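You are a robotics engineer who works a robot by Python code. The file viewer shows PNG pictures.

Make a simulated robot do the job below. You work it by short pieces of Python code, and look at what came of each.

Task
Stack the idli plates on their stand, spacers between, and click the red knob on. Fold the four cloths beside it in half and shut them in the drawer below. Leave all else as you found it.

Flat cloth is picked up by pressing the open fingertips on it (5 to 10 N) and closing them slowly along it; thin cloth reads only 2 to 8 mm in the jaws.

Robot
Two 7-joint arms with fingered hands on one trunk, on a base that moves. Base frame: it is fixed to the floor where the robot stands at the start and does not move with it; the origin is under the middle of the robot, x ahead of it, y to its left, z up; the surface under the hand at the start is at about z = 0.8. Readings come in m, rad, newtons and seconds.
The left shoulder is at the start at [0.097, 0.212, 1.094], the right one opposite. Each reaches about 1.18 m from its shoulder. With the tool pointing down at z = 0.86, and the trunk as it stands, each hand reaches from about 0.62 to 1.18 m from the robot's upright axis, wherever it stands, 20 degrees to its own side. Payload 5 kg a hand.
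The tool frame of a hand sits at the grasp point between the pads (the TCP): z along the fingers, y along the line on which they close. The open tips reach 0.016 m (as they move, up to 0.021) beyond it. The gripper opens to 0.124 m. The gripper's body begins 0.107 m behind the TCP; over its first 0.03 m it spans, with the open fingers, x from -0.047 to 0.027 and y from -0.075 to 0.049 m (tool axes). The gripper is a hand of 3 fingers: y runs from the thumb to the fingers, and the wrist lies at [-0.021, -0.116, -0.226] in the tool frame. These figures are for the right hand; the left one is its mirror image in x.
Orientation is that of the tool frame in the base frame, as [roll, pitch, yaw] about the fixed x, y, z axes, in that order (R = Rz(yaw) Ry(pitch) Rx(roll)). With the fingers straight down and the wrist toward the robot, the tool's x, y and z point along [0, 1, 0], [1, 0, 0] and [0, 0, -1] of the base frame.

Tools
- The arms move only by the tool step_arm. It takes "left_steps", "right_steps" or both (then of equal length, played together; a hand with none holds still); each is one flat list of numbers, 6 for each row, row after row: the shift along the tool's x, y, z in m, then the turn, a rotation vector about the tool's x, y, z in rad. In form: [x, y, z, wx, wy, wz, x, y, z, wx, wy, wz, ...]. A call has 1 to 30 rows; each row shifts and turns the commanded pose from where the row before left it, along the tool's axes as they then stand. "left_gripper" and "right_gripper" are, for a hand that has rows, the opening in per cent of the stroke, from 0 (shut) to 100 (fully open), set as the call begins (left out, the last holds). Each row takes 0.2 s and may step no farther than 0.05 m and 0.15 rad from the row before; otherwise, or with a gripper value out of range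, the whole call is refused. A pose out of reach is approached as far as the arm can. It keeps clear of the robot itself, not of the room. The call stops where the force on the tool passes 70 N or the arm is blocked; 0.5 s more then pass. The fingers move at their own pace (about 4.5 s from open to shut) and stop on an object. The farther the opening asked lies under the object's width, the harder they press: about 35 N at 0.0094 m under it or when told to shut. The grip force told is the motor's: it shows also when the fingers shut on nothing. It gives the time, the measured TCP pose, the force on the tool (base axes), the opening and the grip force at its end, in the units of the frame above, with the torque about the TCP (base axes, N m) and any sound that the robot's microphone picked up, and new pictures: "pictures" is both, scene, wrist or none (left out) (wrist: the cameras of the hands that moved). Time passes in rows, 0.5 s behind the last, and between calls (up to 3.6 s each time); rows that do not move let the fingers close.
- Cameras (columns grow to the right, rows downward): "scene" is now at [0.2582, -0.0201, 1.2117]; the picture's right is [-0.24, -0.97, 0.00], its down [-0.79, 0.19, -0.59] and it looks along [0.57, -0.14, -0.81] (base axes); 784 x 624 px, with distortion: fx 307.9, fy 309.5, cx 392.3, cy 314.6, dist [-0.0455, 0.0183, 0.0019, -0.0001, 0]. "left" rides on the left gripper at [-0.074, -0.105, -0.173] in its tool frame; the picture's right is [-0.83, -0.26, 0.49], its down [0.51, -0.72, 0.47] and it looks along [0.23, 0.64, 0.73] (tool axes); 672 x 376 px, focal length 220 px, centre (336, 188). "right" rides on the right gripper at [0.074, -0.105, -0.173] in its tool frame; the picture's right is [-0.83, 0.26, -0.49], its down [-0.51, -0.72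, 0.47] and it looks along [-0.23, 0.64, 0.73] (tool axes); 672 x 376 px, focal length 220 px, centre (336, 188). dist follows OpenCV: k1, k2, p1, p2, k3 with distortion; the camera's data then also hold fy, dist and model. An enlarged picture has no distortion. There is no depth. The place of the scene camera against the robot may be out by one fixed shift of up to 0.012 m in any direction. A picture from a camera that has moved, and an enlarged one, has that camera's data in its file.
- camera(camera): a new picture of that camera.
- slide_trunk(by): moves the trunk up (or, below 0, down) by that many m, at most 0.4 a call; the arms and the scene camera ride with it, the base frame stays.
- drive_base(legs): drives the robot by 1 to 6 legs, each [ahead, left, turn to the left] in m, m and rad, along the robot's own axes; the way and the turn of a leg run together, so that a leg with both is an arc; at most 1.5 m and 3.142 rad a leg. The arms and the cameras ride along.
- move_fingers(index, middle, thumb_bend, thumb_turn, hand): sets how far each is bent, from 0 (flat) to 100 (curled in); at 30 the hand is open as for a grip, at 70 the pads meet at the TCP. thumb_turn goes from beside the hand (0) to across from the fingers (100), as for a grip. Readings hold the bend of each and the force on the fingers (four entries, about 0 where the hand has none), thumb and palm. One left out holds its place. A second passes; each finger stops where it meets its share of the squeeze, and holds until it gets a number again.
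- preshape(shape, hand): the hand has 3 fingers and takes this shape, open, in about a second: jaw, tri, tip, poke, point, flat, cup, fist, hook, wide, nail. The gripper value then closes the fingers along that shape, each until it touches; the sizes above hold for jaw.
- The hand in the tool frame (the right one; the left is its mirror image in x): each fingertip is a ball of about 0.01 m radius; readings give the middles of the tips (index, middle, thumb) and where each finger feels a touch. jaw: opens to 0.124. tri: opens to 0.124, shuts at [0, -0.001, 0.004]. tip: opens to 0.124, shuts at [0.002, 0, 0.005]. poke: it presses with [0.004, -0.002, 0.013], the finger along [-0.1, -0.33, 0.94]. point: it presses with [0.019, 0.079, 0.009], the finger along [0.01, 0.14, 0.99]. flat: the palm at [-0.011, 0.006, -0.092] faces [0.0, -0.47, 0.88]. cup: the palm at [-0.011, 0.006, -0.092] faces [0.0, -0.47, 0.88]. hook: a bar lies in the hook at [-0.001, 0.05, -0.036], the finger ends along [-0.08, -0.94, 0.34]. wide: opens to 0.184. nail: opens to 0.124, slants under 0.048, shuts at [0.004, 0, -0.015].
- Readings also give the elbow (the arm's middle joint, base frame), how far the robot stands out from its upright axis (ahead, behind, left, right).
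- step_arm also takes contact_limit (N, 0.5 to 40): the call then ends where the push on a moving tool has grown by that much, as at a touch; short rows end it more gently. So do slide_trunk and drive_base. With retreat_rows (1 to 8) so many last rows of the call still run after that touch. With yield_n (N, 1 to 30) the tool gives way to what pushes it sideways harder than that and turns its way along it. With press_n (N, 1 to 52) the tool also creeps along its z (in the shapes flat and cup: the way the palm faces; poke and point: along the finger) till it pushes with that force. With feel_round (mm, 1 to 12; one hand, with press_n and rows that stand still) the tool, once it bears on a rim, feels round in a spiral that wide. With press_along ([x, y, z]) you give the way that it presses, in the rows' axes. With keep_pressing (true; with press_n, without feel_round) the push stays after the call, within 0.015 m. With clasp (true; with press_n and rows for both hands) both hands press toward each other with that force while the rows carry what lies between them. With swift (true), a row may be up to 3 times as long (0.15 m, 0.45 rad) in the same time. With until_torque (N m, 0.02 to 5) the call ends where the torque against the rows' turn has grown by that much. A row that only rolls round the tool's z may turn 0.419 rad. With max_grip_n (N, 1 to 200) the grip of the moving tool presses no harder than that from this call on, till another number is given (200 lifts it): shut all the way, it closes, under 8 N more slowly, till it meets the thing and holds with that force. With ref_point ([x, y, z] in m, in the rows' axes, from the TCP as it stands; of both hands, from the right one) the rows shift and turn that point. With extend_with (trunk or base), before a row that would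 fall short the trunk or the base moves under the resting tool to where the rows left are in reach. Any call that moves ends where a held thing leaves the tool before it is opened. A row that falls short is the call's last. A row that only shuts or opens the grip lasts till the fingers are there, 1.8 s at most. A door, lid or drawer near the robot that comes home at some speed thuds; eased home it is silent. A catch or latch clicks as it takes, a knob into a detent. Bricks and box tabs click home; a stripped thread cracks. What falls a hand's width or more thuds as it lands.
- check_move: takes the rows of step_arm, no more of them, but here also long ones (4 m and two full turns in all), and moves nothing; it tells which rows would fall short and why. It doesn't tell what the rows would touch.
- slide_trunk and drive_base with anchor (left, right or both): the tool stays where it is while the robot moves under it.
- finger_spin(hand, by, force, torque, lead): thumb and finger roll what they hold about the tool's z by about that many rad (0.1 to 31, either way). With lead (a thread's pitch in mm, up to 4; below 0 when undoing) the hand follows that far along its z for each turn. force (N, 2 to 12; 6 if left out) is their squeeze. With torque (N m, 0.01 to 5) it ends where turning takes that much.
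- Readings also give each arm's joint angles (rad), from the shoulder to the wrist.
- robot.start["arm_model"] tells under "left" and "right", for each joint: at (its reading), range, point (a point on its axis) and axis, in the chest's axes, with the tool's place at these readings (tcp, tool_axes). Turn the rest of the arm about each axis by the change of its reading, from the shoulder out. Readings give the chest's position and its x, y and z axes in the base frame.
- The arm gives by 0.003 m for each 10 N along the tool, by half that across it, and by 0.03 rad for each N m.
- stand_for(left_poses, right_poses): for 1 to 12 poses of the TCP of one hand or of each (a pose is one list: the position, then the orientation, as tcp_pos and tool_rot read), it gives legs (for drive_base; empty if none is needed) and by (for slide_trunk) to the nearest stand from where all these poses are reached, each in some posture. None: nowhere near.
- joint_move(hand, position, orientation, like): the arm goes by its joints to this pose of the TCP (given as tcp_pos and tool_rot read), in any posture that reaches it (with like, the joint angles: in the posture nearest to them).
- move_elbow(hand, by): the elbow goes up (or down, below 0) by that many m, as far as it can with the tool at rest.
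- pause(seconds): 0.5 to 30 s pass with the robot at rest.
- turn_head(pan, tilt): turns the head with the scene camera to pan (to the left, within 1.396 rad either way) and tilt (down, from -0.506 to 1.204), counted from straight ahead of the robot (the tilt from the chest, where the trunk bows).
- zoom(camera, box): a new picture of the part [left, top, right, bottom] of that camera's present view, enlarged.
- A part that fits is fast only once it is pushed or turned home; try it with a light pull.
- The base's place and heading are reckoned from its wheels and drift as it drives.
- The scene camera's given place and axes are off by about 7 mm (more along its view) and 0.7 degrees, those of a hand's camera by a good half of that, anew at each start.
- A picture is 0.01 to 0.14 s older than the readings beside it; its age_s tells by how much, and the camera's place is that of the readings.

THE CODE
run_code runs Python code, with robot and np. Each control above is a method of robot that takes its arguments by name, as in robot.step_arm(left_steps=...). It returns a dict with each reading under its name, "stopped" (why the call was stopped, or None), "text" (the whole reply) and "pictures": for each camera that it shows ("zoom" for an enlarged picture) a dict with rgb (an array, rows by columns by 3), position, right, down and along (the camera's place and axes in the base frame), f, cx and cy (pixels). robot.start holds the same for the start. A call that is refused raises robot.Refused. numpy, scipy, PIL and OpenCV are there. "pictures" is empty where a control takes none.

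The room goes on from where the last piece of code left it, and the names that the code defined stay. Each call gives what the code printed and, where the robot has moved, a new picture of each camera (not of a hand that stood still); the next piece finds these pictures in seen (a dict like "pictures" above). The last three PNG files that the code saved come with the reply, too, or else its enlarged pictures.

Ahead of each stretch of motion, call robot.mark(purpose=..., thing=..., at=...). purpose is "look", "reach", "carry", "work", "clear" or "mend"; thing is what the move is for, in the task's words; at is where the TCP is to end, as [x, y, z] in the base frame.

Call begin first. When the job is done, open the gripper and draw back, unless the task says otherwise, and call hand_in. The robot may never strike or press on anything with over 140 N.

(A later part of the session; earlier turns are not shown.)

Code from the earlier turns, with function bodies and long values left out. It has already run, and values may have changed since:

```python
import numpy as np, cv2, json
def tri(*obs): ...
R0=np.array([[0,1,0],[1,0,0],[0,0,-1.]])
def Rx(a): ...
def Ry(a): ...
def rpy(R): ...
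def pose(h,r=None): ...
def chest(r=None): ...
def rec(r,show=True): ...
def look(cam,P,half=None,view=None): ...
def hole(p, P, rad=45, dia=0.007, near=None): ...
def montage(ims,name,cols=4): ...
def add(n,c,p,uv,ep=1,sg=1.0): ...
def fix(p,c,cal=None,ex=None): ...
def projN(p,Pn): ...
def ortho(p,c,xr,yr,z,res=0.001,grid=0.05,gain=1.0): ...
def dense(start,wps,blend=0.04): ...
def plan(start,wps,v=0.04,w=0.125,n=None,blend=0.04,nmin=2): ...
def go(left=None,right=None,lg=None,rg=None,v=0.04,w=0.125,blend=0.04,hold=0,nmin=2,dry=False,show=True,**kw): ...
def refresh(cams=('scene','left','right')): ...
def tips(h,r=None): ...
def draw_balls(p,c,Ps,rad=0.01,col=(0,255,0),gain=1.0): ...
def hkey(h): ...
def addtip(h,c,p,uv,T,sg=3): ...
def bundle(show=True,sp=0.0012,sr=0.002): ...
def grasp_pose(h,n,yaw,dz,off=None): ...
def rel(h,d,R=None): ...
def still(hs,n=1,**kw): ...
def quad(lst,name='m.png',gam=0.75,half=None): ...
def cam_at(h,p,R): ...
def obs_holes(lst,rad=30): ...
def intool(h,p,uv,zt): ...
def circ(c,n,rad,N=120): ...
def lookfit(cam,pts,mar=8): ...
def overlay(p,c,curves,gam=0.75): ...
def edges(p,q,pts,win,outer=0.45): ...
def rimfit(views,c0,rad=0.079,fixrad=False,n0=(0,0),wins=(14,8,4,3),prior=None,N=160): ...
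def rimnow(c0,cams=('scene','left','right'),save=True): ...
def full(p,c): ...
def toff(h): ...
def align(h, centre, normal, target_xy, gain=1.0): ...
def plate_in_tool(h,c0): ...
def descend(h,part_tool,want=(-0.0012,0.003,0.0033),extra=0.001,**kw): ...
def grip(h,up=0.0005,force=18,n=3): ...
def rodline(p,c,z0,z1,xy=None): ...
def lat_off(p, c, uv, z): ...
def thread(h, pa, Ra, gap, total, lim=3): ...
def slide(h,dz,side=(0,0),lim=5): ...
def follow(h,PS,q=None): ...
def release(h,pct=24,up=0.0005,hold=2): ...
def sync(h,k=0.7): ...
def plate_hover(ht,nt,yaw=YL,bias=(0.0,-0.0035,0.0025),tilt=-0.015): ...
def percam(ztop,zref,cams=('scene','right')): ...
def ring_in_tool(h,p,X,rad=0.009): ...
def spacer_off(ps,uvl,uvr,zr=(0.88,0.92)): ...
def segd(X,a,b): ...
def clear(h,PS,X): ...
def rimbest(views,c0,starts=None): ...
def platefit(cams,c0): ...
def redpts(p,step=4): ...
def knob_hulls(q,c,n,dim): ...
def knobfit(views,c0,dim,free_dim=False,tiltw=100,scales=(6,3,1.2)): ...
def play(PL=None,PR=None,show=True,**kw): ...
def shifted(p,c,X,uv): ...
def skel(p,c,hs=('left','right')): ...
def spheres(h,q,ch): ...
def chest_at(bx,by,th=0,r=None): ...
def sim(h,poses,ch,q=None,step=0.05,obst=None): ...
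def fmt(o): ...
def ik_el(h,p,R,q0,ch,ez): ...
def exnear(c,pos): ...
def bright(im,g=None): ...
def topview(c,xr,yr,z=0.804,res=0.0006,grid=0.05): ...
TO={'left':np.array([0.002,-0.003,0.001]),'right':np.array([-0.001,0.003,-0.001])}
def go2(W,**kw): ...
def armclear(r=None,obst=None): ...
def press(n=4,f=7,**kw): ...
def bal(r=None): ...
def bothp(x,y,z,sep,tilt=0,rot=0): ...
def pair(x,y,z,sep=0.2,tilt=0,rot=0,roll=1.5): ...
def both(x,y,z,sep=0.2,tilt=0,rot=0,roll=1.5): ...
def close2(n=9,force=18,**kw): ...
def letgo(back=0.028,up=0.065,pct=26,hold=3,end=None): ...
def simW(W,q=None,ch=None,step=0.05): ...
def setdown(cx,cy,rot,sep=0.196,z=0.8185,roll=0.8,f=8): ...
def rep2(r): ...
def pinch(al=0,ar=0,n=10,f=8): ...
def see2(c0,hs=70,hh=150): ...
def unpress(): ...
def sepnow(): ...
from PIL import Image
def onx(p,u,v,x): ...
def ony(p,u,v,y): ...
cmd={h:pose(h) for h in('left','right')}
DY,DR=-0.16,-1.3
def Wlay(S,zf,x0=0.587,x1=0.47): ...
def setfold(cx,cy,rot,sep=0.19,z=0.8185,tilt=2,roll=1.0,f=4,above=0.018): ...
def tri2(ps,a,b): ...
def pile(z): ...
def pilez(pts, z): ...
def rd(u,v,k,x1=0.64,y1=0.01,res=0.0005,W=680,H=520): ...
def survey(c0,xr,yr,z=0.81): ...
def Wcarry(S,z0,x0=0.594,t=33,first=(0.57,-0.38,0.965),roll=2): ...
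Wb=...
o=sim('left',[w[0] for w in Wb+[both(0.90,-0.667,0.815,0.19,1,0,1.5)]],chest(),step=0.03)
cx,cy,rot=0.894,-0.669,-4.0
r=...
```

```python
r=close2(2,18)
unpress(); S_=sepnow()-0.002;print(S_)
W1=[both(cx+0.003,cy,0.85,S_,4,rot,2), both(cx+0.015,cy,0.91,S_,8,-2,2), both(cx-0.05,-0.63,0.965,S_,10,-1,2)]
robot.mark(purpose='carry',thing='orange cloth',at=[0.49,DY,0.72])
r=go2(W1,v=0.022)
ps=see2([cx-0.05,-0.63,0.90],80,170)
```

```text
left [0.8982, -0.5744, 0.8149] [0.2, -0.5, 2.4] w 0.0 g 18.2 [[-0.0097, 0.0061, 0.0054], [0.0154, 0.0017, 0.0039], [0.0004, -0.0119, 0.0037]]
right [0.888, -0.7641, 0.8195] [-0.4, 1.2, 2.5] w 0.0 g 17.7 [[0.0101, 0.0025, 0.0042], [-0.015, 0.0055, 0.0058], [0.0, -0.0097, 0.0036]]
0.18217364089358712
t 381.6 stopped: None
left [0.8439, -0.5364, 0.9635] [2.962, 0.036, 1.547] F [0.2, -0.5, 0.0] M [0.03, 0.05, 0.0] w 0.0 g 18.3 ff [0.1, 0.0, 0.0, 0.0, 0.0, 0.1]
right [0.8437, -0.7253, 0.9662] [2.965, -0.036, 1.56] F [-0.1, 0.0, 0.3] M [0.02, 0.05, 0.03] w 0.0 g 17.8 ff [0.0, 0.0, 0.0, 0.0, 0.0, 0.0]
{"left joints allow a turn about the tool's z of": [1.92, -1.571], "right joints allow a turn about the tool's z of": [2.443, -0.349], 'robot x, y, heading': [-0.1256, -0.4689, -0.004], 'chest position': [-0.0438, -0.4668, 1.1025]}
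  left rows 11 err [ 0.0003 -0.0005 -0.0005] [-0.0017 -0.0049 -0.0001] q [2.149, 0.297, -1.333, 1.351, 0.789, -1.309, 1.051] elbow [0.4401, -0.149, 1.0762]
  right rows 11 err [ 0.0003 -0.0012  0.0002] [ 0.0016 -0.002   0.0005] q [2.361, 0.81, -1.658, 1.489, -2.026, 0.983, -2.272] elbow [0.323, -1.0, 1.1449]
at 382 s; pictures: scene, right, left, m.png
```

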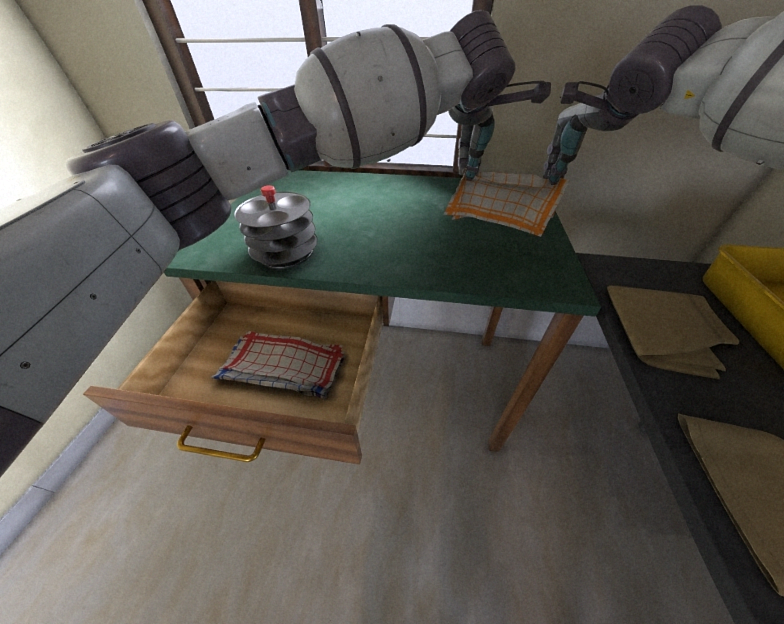

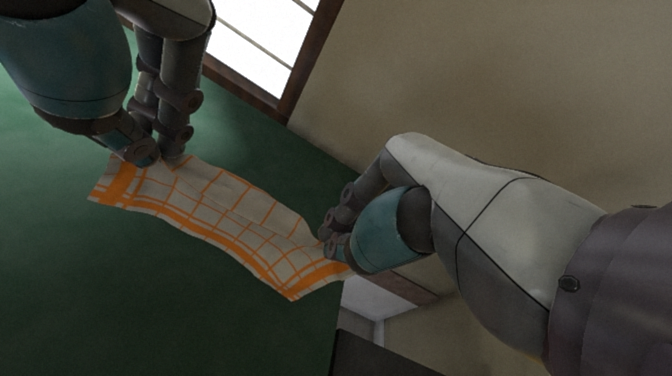

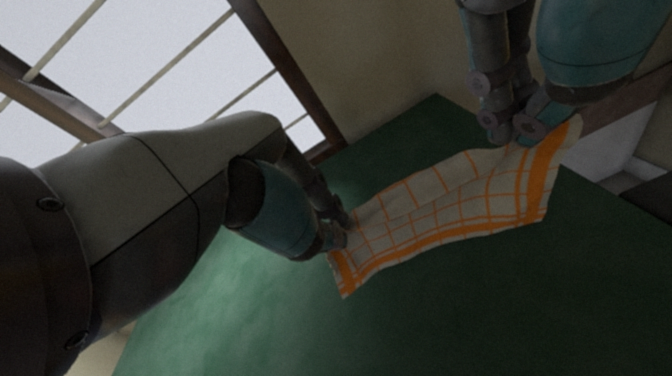

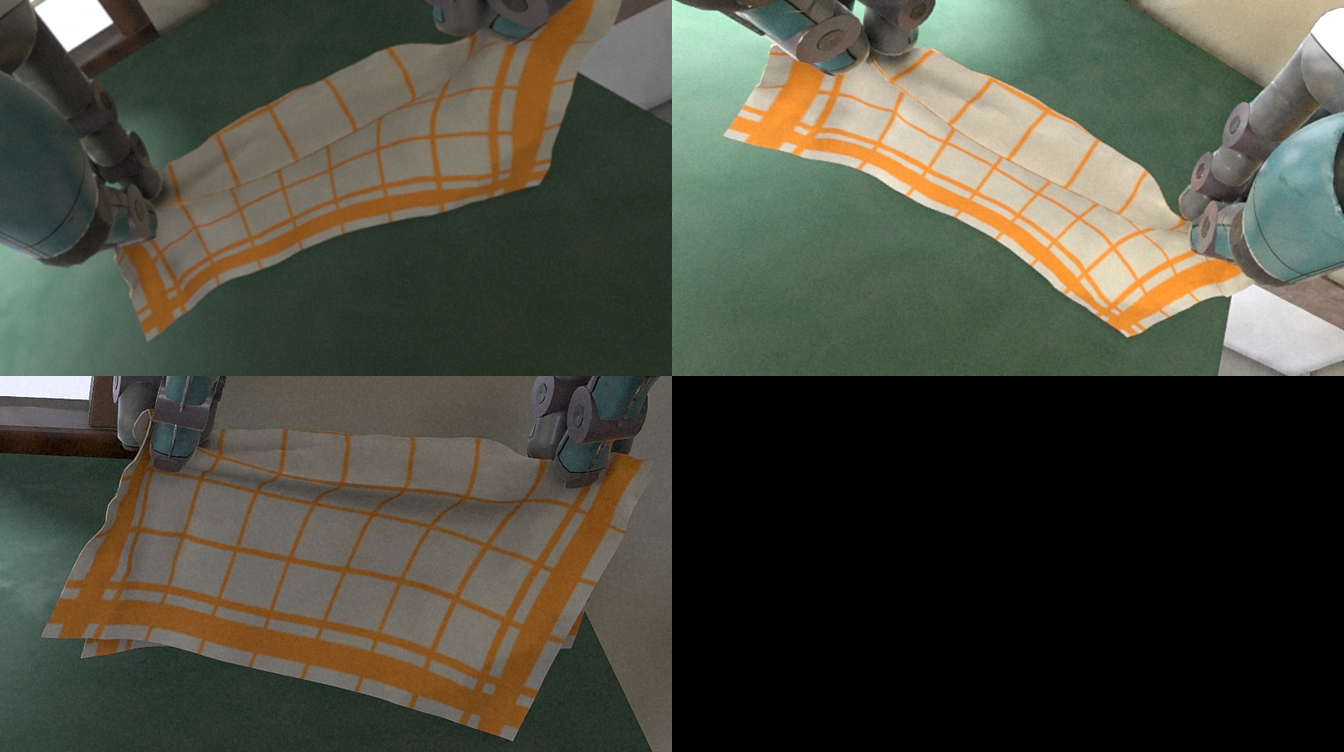

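```python
Sc=full(ps[0],'scene');L=full(ps[1],'left');Rr=full(ps[2],'right')
sc=lambda u,v:(Sc,u+56,v-376+127)
NL=tri((L,147,341),(Rr,724-672,135),sc(41,637));NR=tri((L,540,185),(Rr,1129-672,337),sc(513,741));print(NL,NR)
pL=pose('left')[0]+TO['left'];pR=pose('right')[0]+TO['right'];print(pL,pR)
for x in(0.85,0.87,0.89): print(x,onx(*sc(81,657),x),onx(*sc(570,648),x))
Image.fromarray(bright(look('scene',np.array([0.845,-0.63,0.9]),half=72)['rgb'])).save('s.png')
```

```text
(array([ 0.8262, -0.491 ,  0.8644]), [0.0008, 0.0009, 0.0015]) (array([ 0.8297, -0.734 ,  0.8206]), [0.0006, 0.0024, 0.0018])
[ 0.8459 -0.5394  0.9645] [ 0.8427 -0.7223  0.9652]
0.85 [ 0.85   -0.5127  0.8433] [ 0.85   -0.75    0.8619]
0.87 [ 0.87   -0.5142  0.8327] [ 0.87   -0.7582  0.8518]
0.89 [ 0.89   -0.5158  0.8221] [ 0.89   -0.7664  0.8418]
at 382 s; pictures: s.png
```

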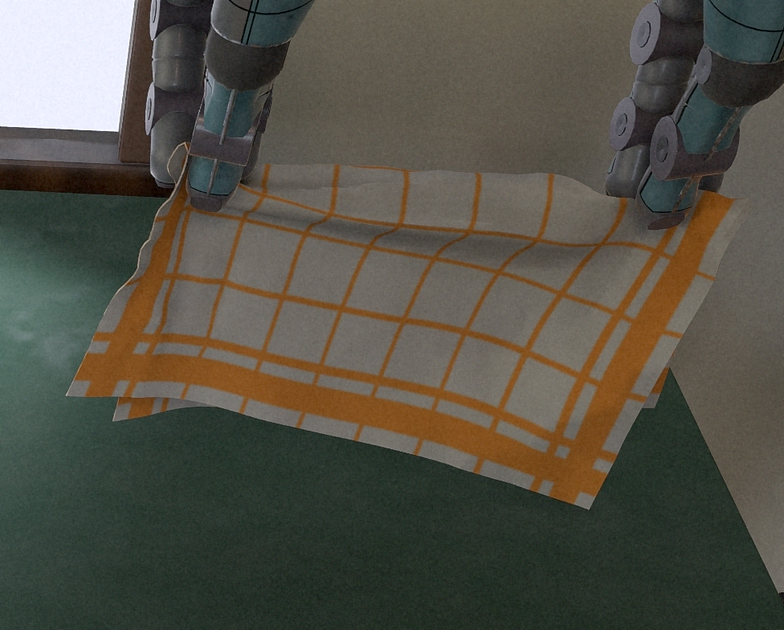

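```python
Wm=[both(0.862,-0.62,0.957,S_,28,0,2),both(0.82,-0.61,0.914,S_,32,0,2),both(0.772,-0.61,0.872,S_,30,0,2),both(0.72,-0.61,0.831,S_,22,0,2)]
simW(Wm)
robot.mark(purpose='mend',thing='orange cloth',at=[0.72,-0.61,0.831])
r=go2(Wm,v=0.019,blend=0.015)
ps=see2([0.77,-0.61,0.81],75,170)
```

```text
left c0.15 e0.000 m0.77(j2) el[ 0.43 -0.12  1.04] | c0.13 e0.000 m0.76(j6) el[ 0.41 -0.09  1.01] | c0.13 e0.000 m0.69(j6) el[ 0.4  -0.07  0.99] | c0.14 e0.000 m0.61(j6) el[ 0.4  -0.06  0.97]
right c0.44 e0.000 m0.35(j5) el[ 0.31 -1.02  1.1 ] | c0.42 e0.000 m0.11(j5) el[ 0.29 -1.04  1.07] | c0.42 e0.000 m0.06(j5) el[ 0.26 -1.06  1.05] | c0.43 e0.000 m0.18(j5) el[ 0.25 -1.07  1.05]
t 385.7 stopped: None
left [0.7188, -0.5164, 0.8286] [2.754, 0.034, 1.561] F [0.4, -0.7, 0.3] M [-0.01, 0.12, -0.02] w 0.0 g 18.5 ff [0.0, 0.0, 0.0, 0.0, 0.1, 0.1]
right [0.7208, -0.7051, 0.8315] [2.754, -0.031, 1.583] F [-0.2, 0.7, 0.1] M [0.02, -0.01, 0.02] w 0.0 g 17.9 ff [0.0, 0.0, 0.1, 0.0, 0.0, 0.1]
{"left joints allow a turn about the tool's z of": [1.222, -1.745], "right joints allow a turn about the tool's z of": [6.109, -0.698], 'robot x, y, heading': [-0.1256, -0.4689, -0.004], 'chest position': [-0.0442, -0.4666, 1.105]}
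  left rows 15 err [ 0.0008 -0.0005 -0.0014] [-0.0017 -0.0034  0.0034] q [1.927, 0.485, -1.463, 1.857, 0.325, -1.384, 1.44] elbow [0.3969, -0.064, 0.9801]
  right rows 15 err [-0.0002 -0.001  -0.0005] [-0.0013 -0.0034 -0.001 ] q [2.093, 1.028, -1.658, 1.974, -2.697, 0.948, -1.765] elbow [0.247, -1.0699, 1.0612]
at 386 s; pictures: scene, right, left, m.png
```

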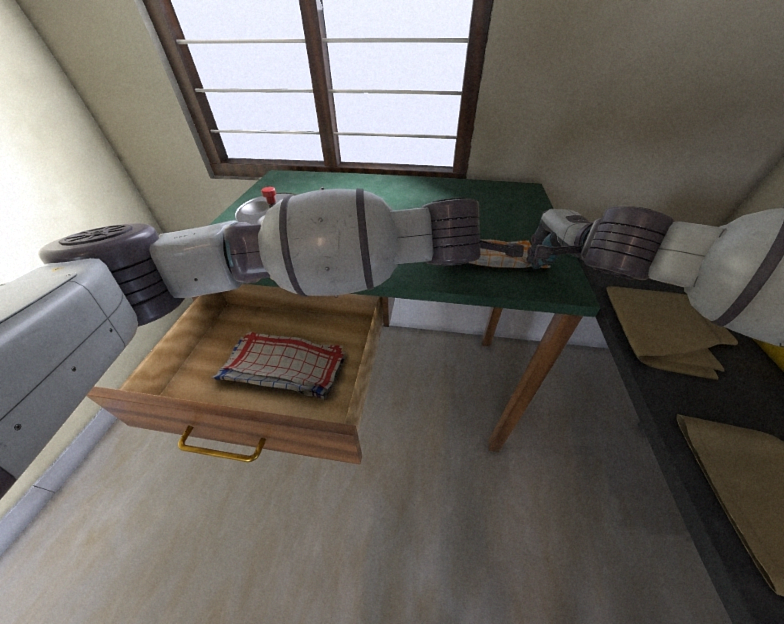

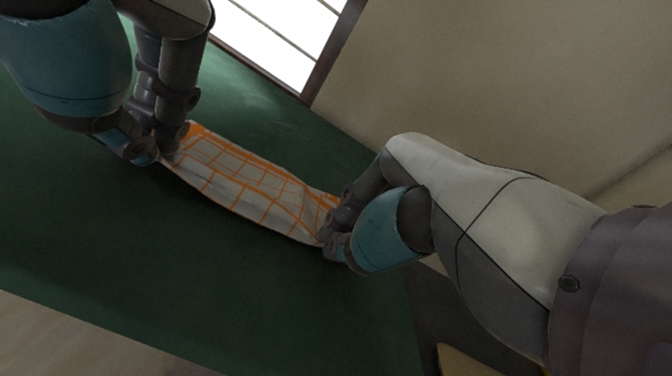

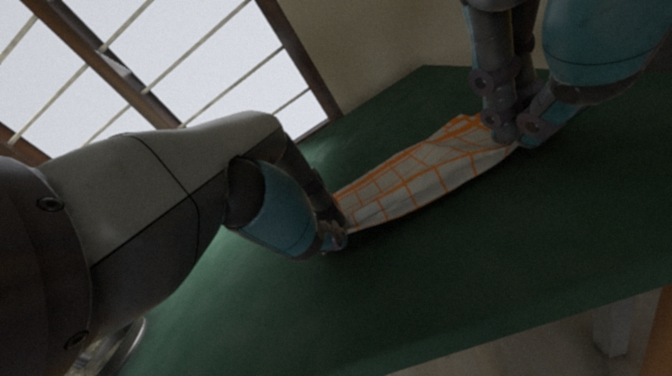

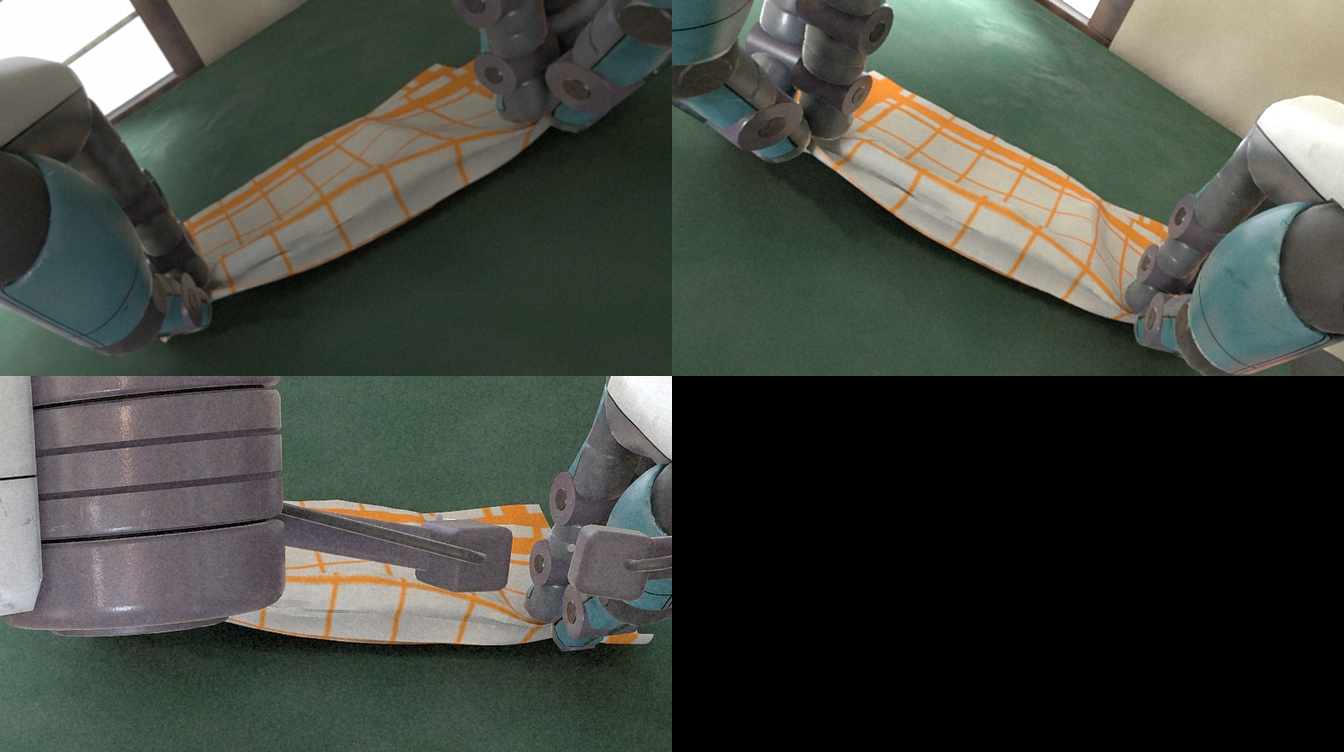

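```python
p,R=cmd['left']
Rl=Ry(-0.3)@Rx(-1.0)@R0
PL=[(p+[-0.001*k,0,0.0015*k],R) for k in range(1,4)]
PL+=plan(PL[-1],[(p+[-0.012,0,0.014],Ry(5)@R),(p+[-0.005,0,0.032],Ry(13)@R),(np.array([0.732,-0.516,0.858]),Rl)],n=8,blend=0.012)
r=play(PL=PL,left_gripper=55)
L,Rr,Sc=survey([0.76,-0.59,0.81],(0.65,0.89),(-0.77,-0.44),z=0.807)
```

```text
t 388.4 stopped: None
left [0.7319, -0.5165, 0.8574] [3.133, 0.02, 1.572] F [-0.1, 0.2, 0.2] M [-0.02, 0.0, -0.01] w 0.0672 g 0.1 ff [0.0, 0.1, 0.2, 0.0, 0.0, 0.0]
right [0.7208, -0.7051, 0.8319] [2.754, -0.031, 1.583] F [-0.3, 0.2, 0.2] M [-0.02, 0.01, -0.01] w 0.0 g 18.2 ff [0.0, 0.0, 0.0, 0.1, 0.0, 0.0]
{"left joints allow a turn about the tool's z of": [2.967, -2.269], 'robot x, y, heading': [-0.1256, -0.4689, -0.004], 'chest position': [-0.0442, -0.4665, 1.1042]}
  left err [-0.0001 -0.0005 -0.0006] [-0.0025 -0.0034  0.0014] q [2.018, 0.408, -1.353, 1.628, 0.815, -1.456, 1.187] elbow [0.4199, -0.0981, 1.0189]
at 388 s; pictures: scene, left, m.png, s.png, tv.png
```

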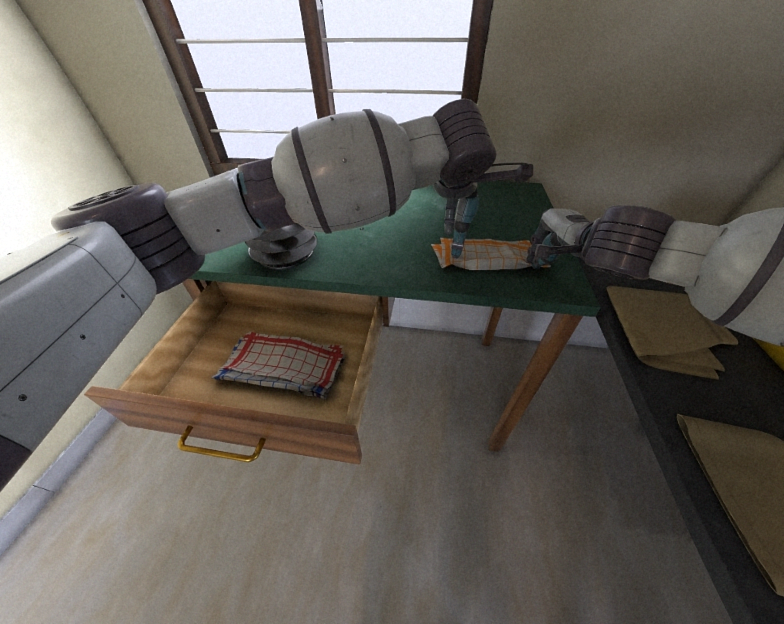

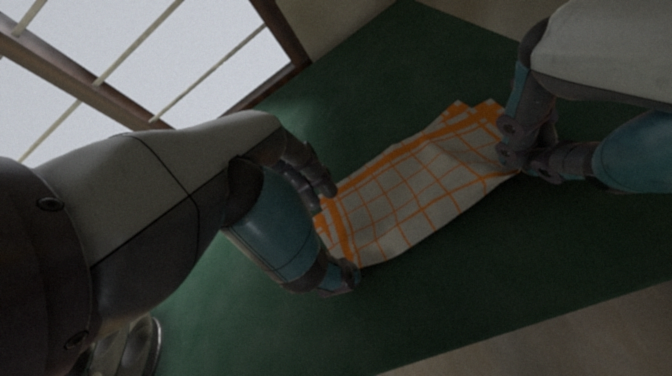

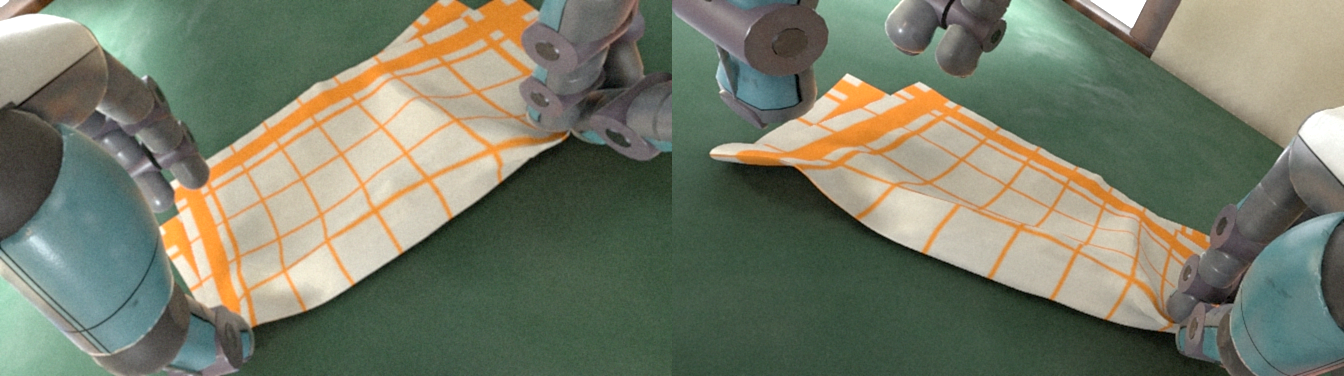

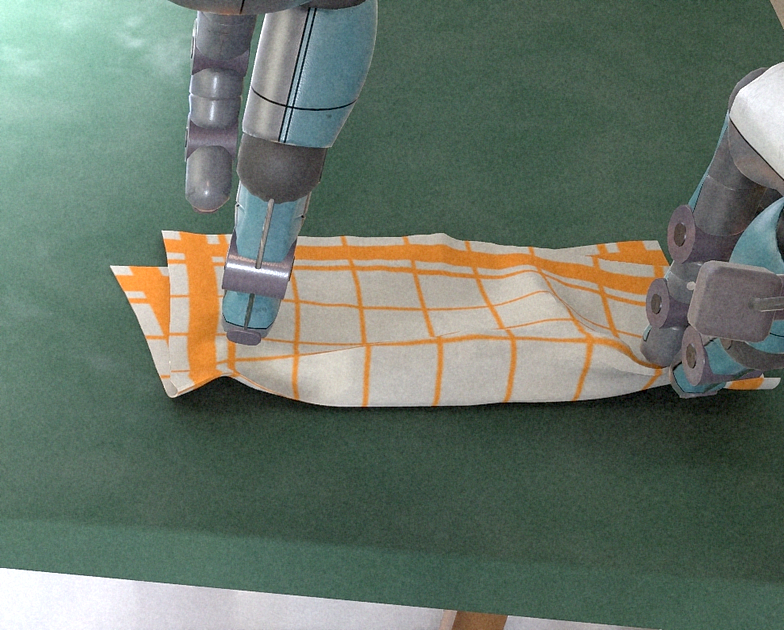

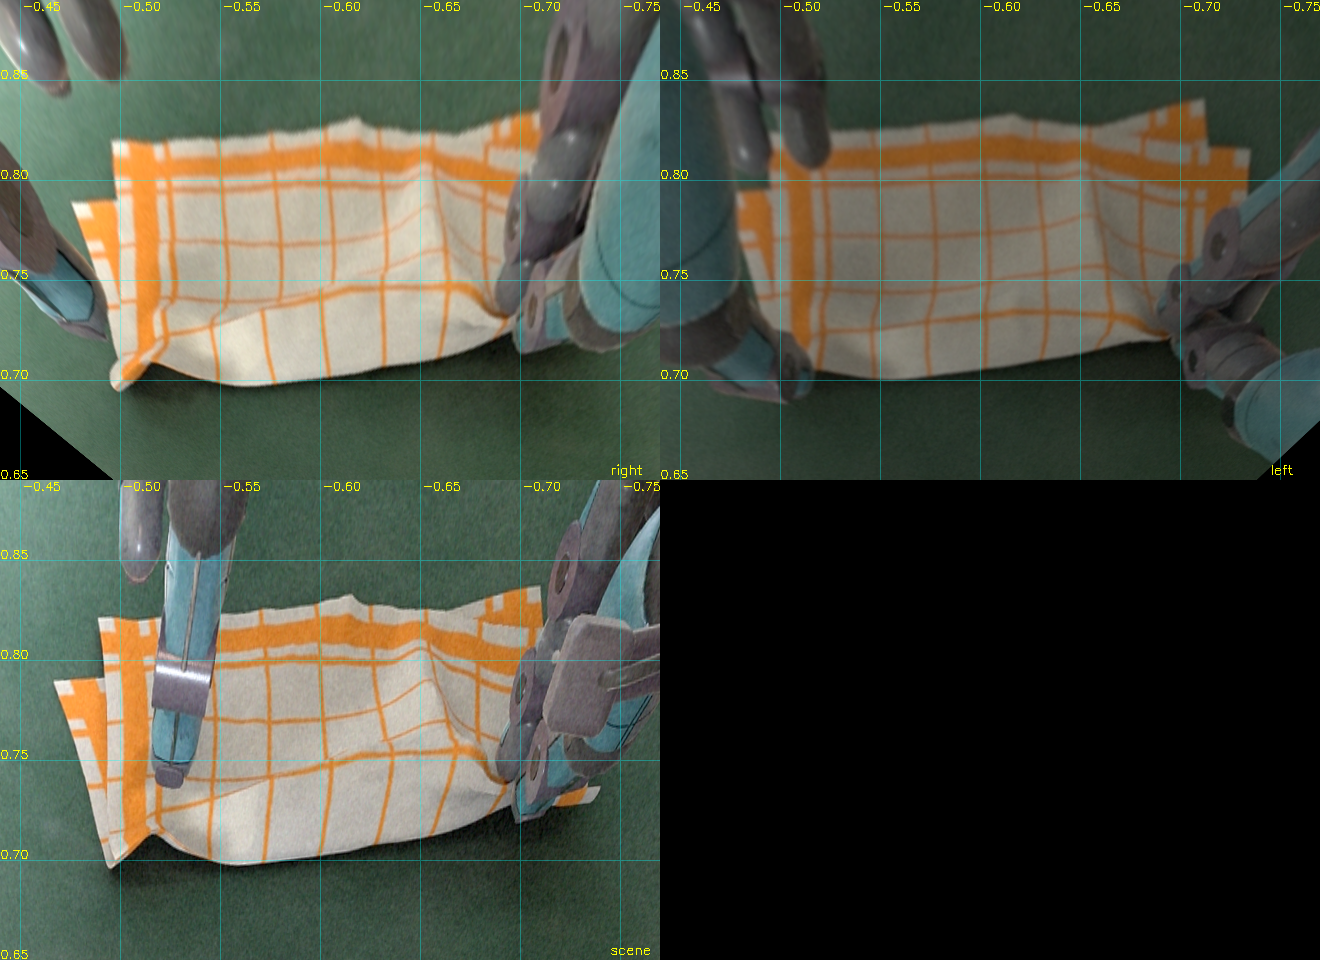

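```python
g=np.array([0.7095,-0.521,0.8175])-TO['left']
r=go(left=[(g+[0.004,0,0.022],Rl),(g,Rl)],v=0.01,lg=45,show=False)
r=rec(robot.step_arm(left_steps=[0.0]*6*4,press_n=5),False);rep2(r)
ps=see2([0.72,-0.55,0.81],55,130)
```

```text
left [0.708, -0.5191, 0.8151] [3.129, 0.019, 1.572] F [0.5, 0.1, 4.8] cop -0.0062 w 0.0563 g 0.0 ff [0.0, 0.0, 0.0, 0.1, 1.6, 0.0] tips [[-0.0089, 0.0383, 0.0047], [0.0161, 0.0375, 0.005], [0.0001, -0.0393, 0.0044]]
right [0.7206, -0.7048, 0.832] [2.754, -0.031, 1.583] F [0.0, 0.1, 0.2] cop -0.0316 w 0.0 g 17.9 ff [0.1, 0.0, 0.0, 0.0, 0.1, 0.0] tips [[0.0101, 0.0025, 0.0042], [-0.015, 0.0055, 0.0058], [-0.0003, -0.0079, 0.0035]]
at 391 s; pictures: scene, left, m.png
```

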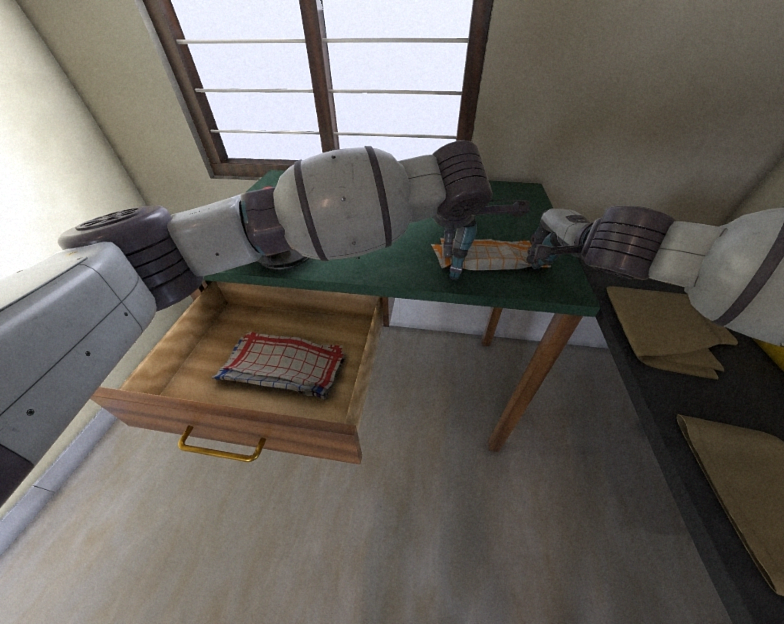

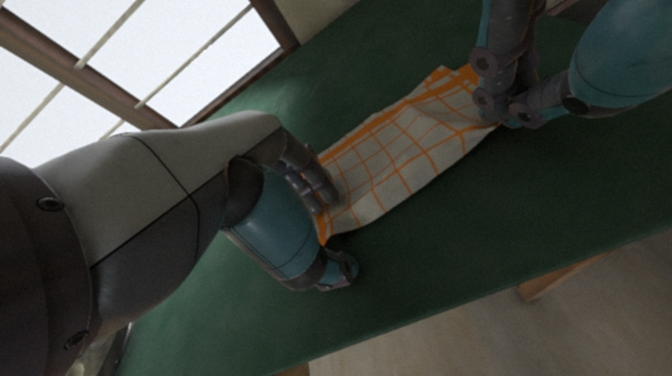

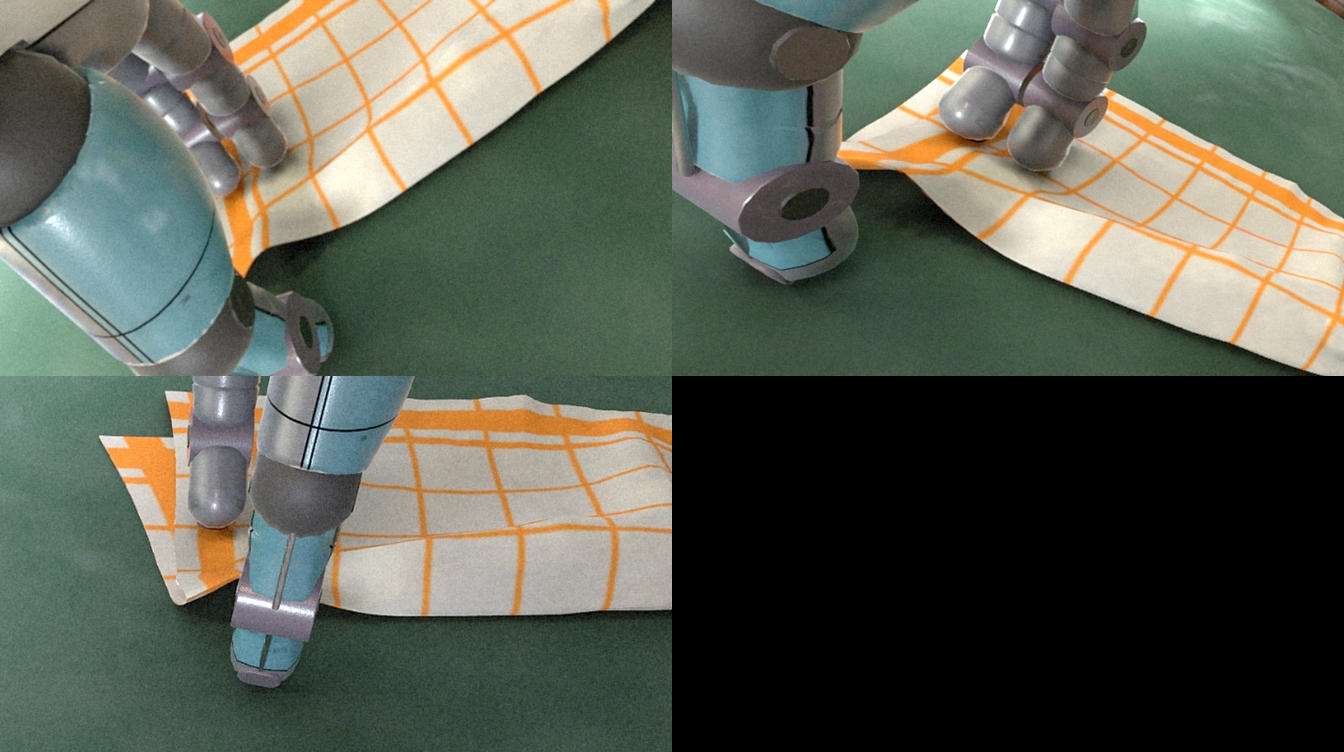

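```python
r=rec(robot.step_arm(left_steps=[0,0,0,0.003,0,0]+[0.0]*6*11,press_n=4,left_gripper=0,max_grip_n=7.5),False);rep2(r)
L,Rr,Sc=survey([0.75,-0.59,0.81],(0.65,0.89),(-0.77,-0.44),z=0.807)
```

```text
left [0.7077, -0.5194, 0.8162] [3.131, 0.019, 1.572] F [-0.5, 0.1, 4.9] cop -0.0169 w 0.0 g 7.6 ff [0.1, 0.0, 0.1, 0.1, 2.6, 0.0] tips [[-0.0088, 0.006, 0.006], [0.0161, 0.0029, 0.0049], [-0.0005, -0.0116, 0.005]]
right [0.7206, -0.7049, 0.8321] [2.754, -0.031, 1.583] F [-0.3, 0.3, 0.1] cop 0.0145 w 0.0 g 17.5 ff [0.0, 0.0, 0.0, 0.0, 0.1, 0.0] tips [[0.0101, 0.0025, 0.0042], [-0.015, 0.0055, 0.0058], [-0.0003, -0.0079, 0.0035]]
at 394 s; pictures: scene, left, m.png, s.png, tv.png
```

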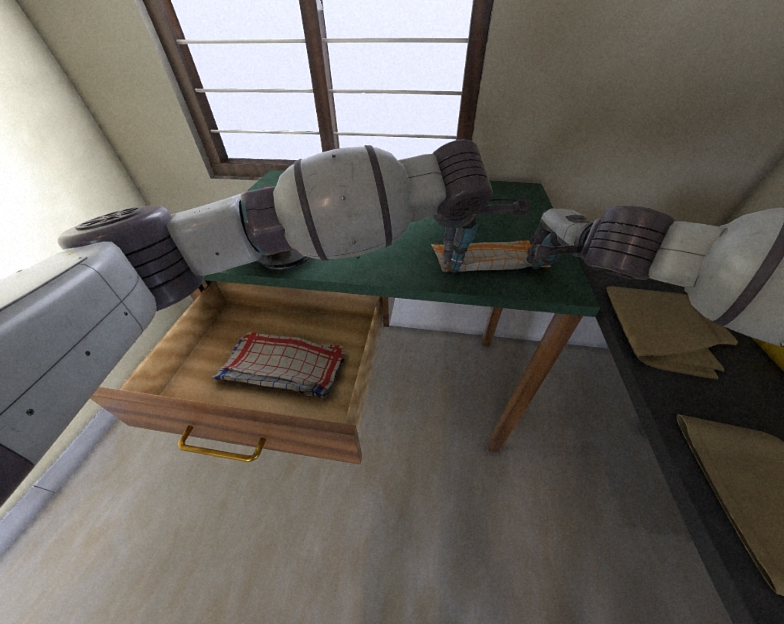

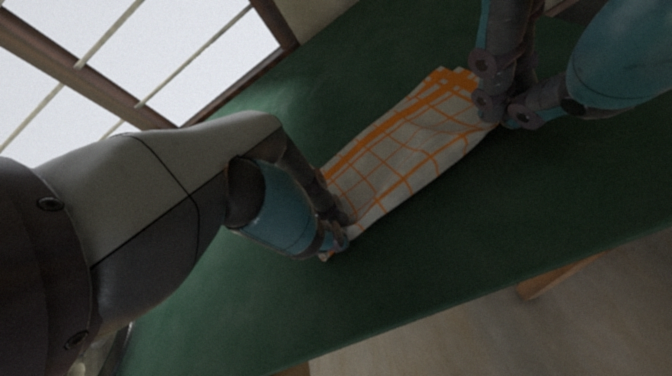

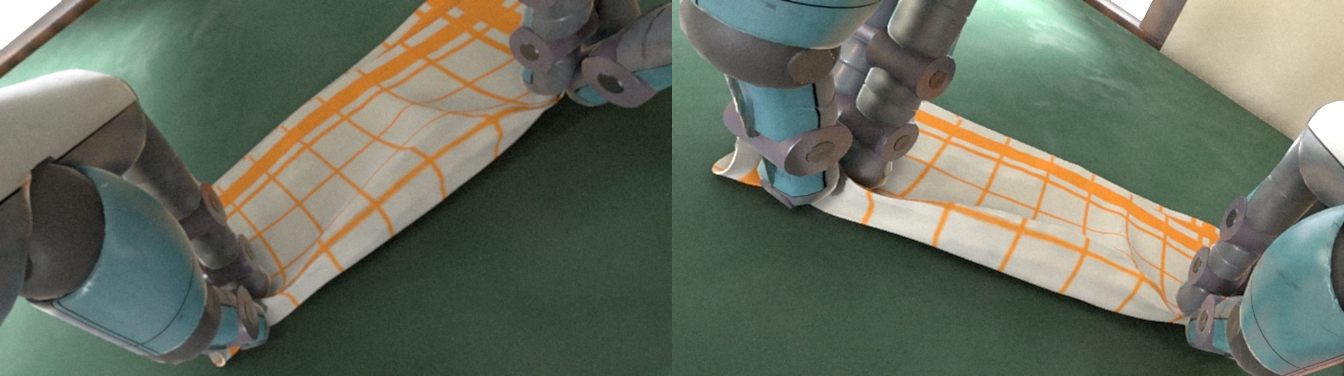

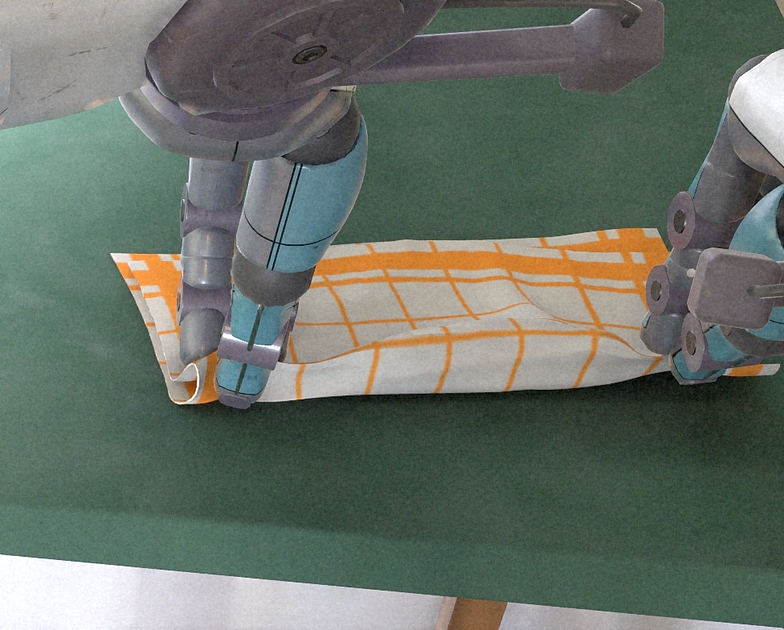

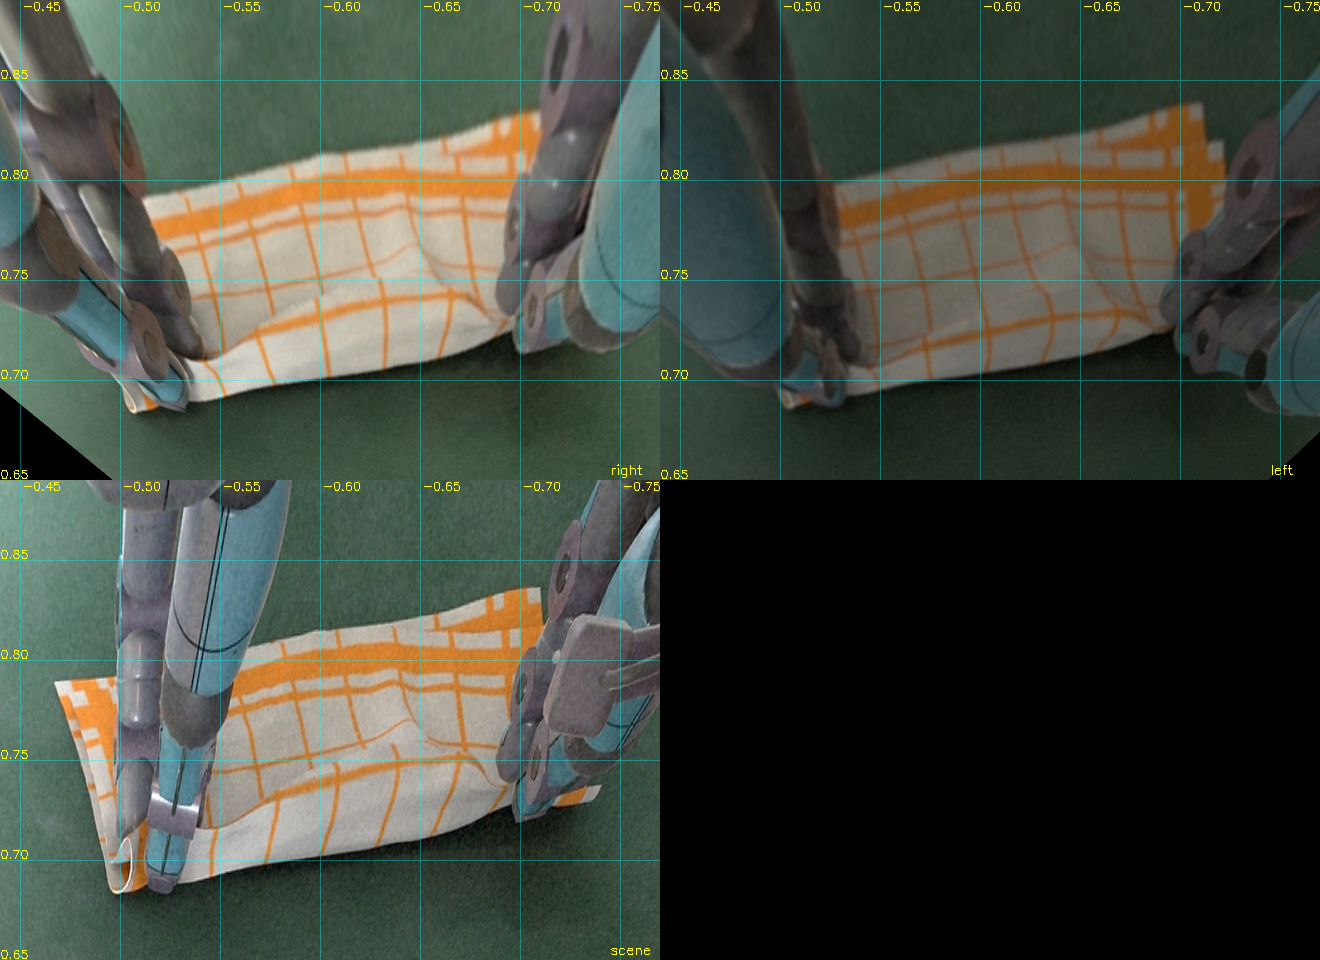

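```python
r=rec(robot.step_arm(left_steps=[0.0]*6*2,left_gripper=0,max_grip_n=18),False)
p,R=pose('left');cmd['left']=(p-[0,0,0.0018],R)
S_=sepnow()-0.001;print(S_)
W1=[both(0.718,-0.612,0.855,S_,12,2,2.5), both(0.735,-0.612,0.915,S_,12,1,2.5), both(0.69,-0.57,0.97,S_,10,-1,2.5)]
robot.mark(purpose='carry',thing='orange cloth',at=[0.485,DY,0.72])
r=go2(W1,v=0.022)
ps=see2([0.69,-0.57,0.90],100,170)
```

```text
0.1788781810003648
t 397.3 stopped: None
left [0.6907, -0.4771, 0.9689] [2.967, 0.043, 1.551] F [0.0, 0.3, 0.1] M [-0.03, 0.03, -0.03] w 0.0 g 17.6 ff [0.0, 0.0, 0.0, 0.0, 0.0, 0.0]
right [0.6896, -0.6635, 0.9707] [2.967, -0.047, 1.565] F [0.3, 0.2, -0.1] M [-0.04, 0.05, -0.01] w 0.0 g 18.0 ff [0.1, 0.1, 0.0, 0.1, 0.0, 0.1]
{"left joints allow a turn about the tool's z of": [3.84, -1.92], "right joints allow a turn about the tool's z of": [5.411, -0.698], 'robot x, y, heading': [-0.1256, -0.4689, -0.004], 'chest position': [-0.044, -0.4665, 1.1043]}
  left rows 10 err [ 0.0011  0.0005 -0.0001] [-0.      0.0001  0.0052] q [2.096, 0.543, -1.281, 1.88, 0.787, -1.527, 1.237] elbow [0.399, -0.038, 1.06]
  right rows 10 err [ 0.0002 -0.0011 -0.0003] [0.004  0.0001 0.0041] q [2.367, 0.955, -1.609, 1.969, -2.154, 1.189, -1.977] elbow [0.2731, -1.0491, 1.1431]
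at 398 s; pictures: scene, right, left, m.png
```

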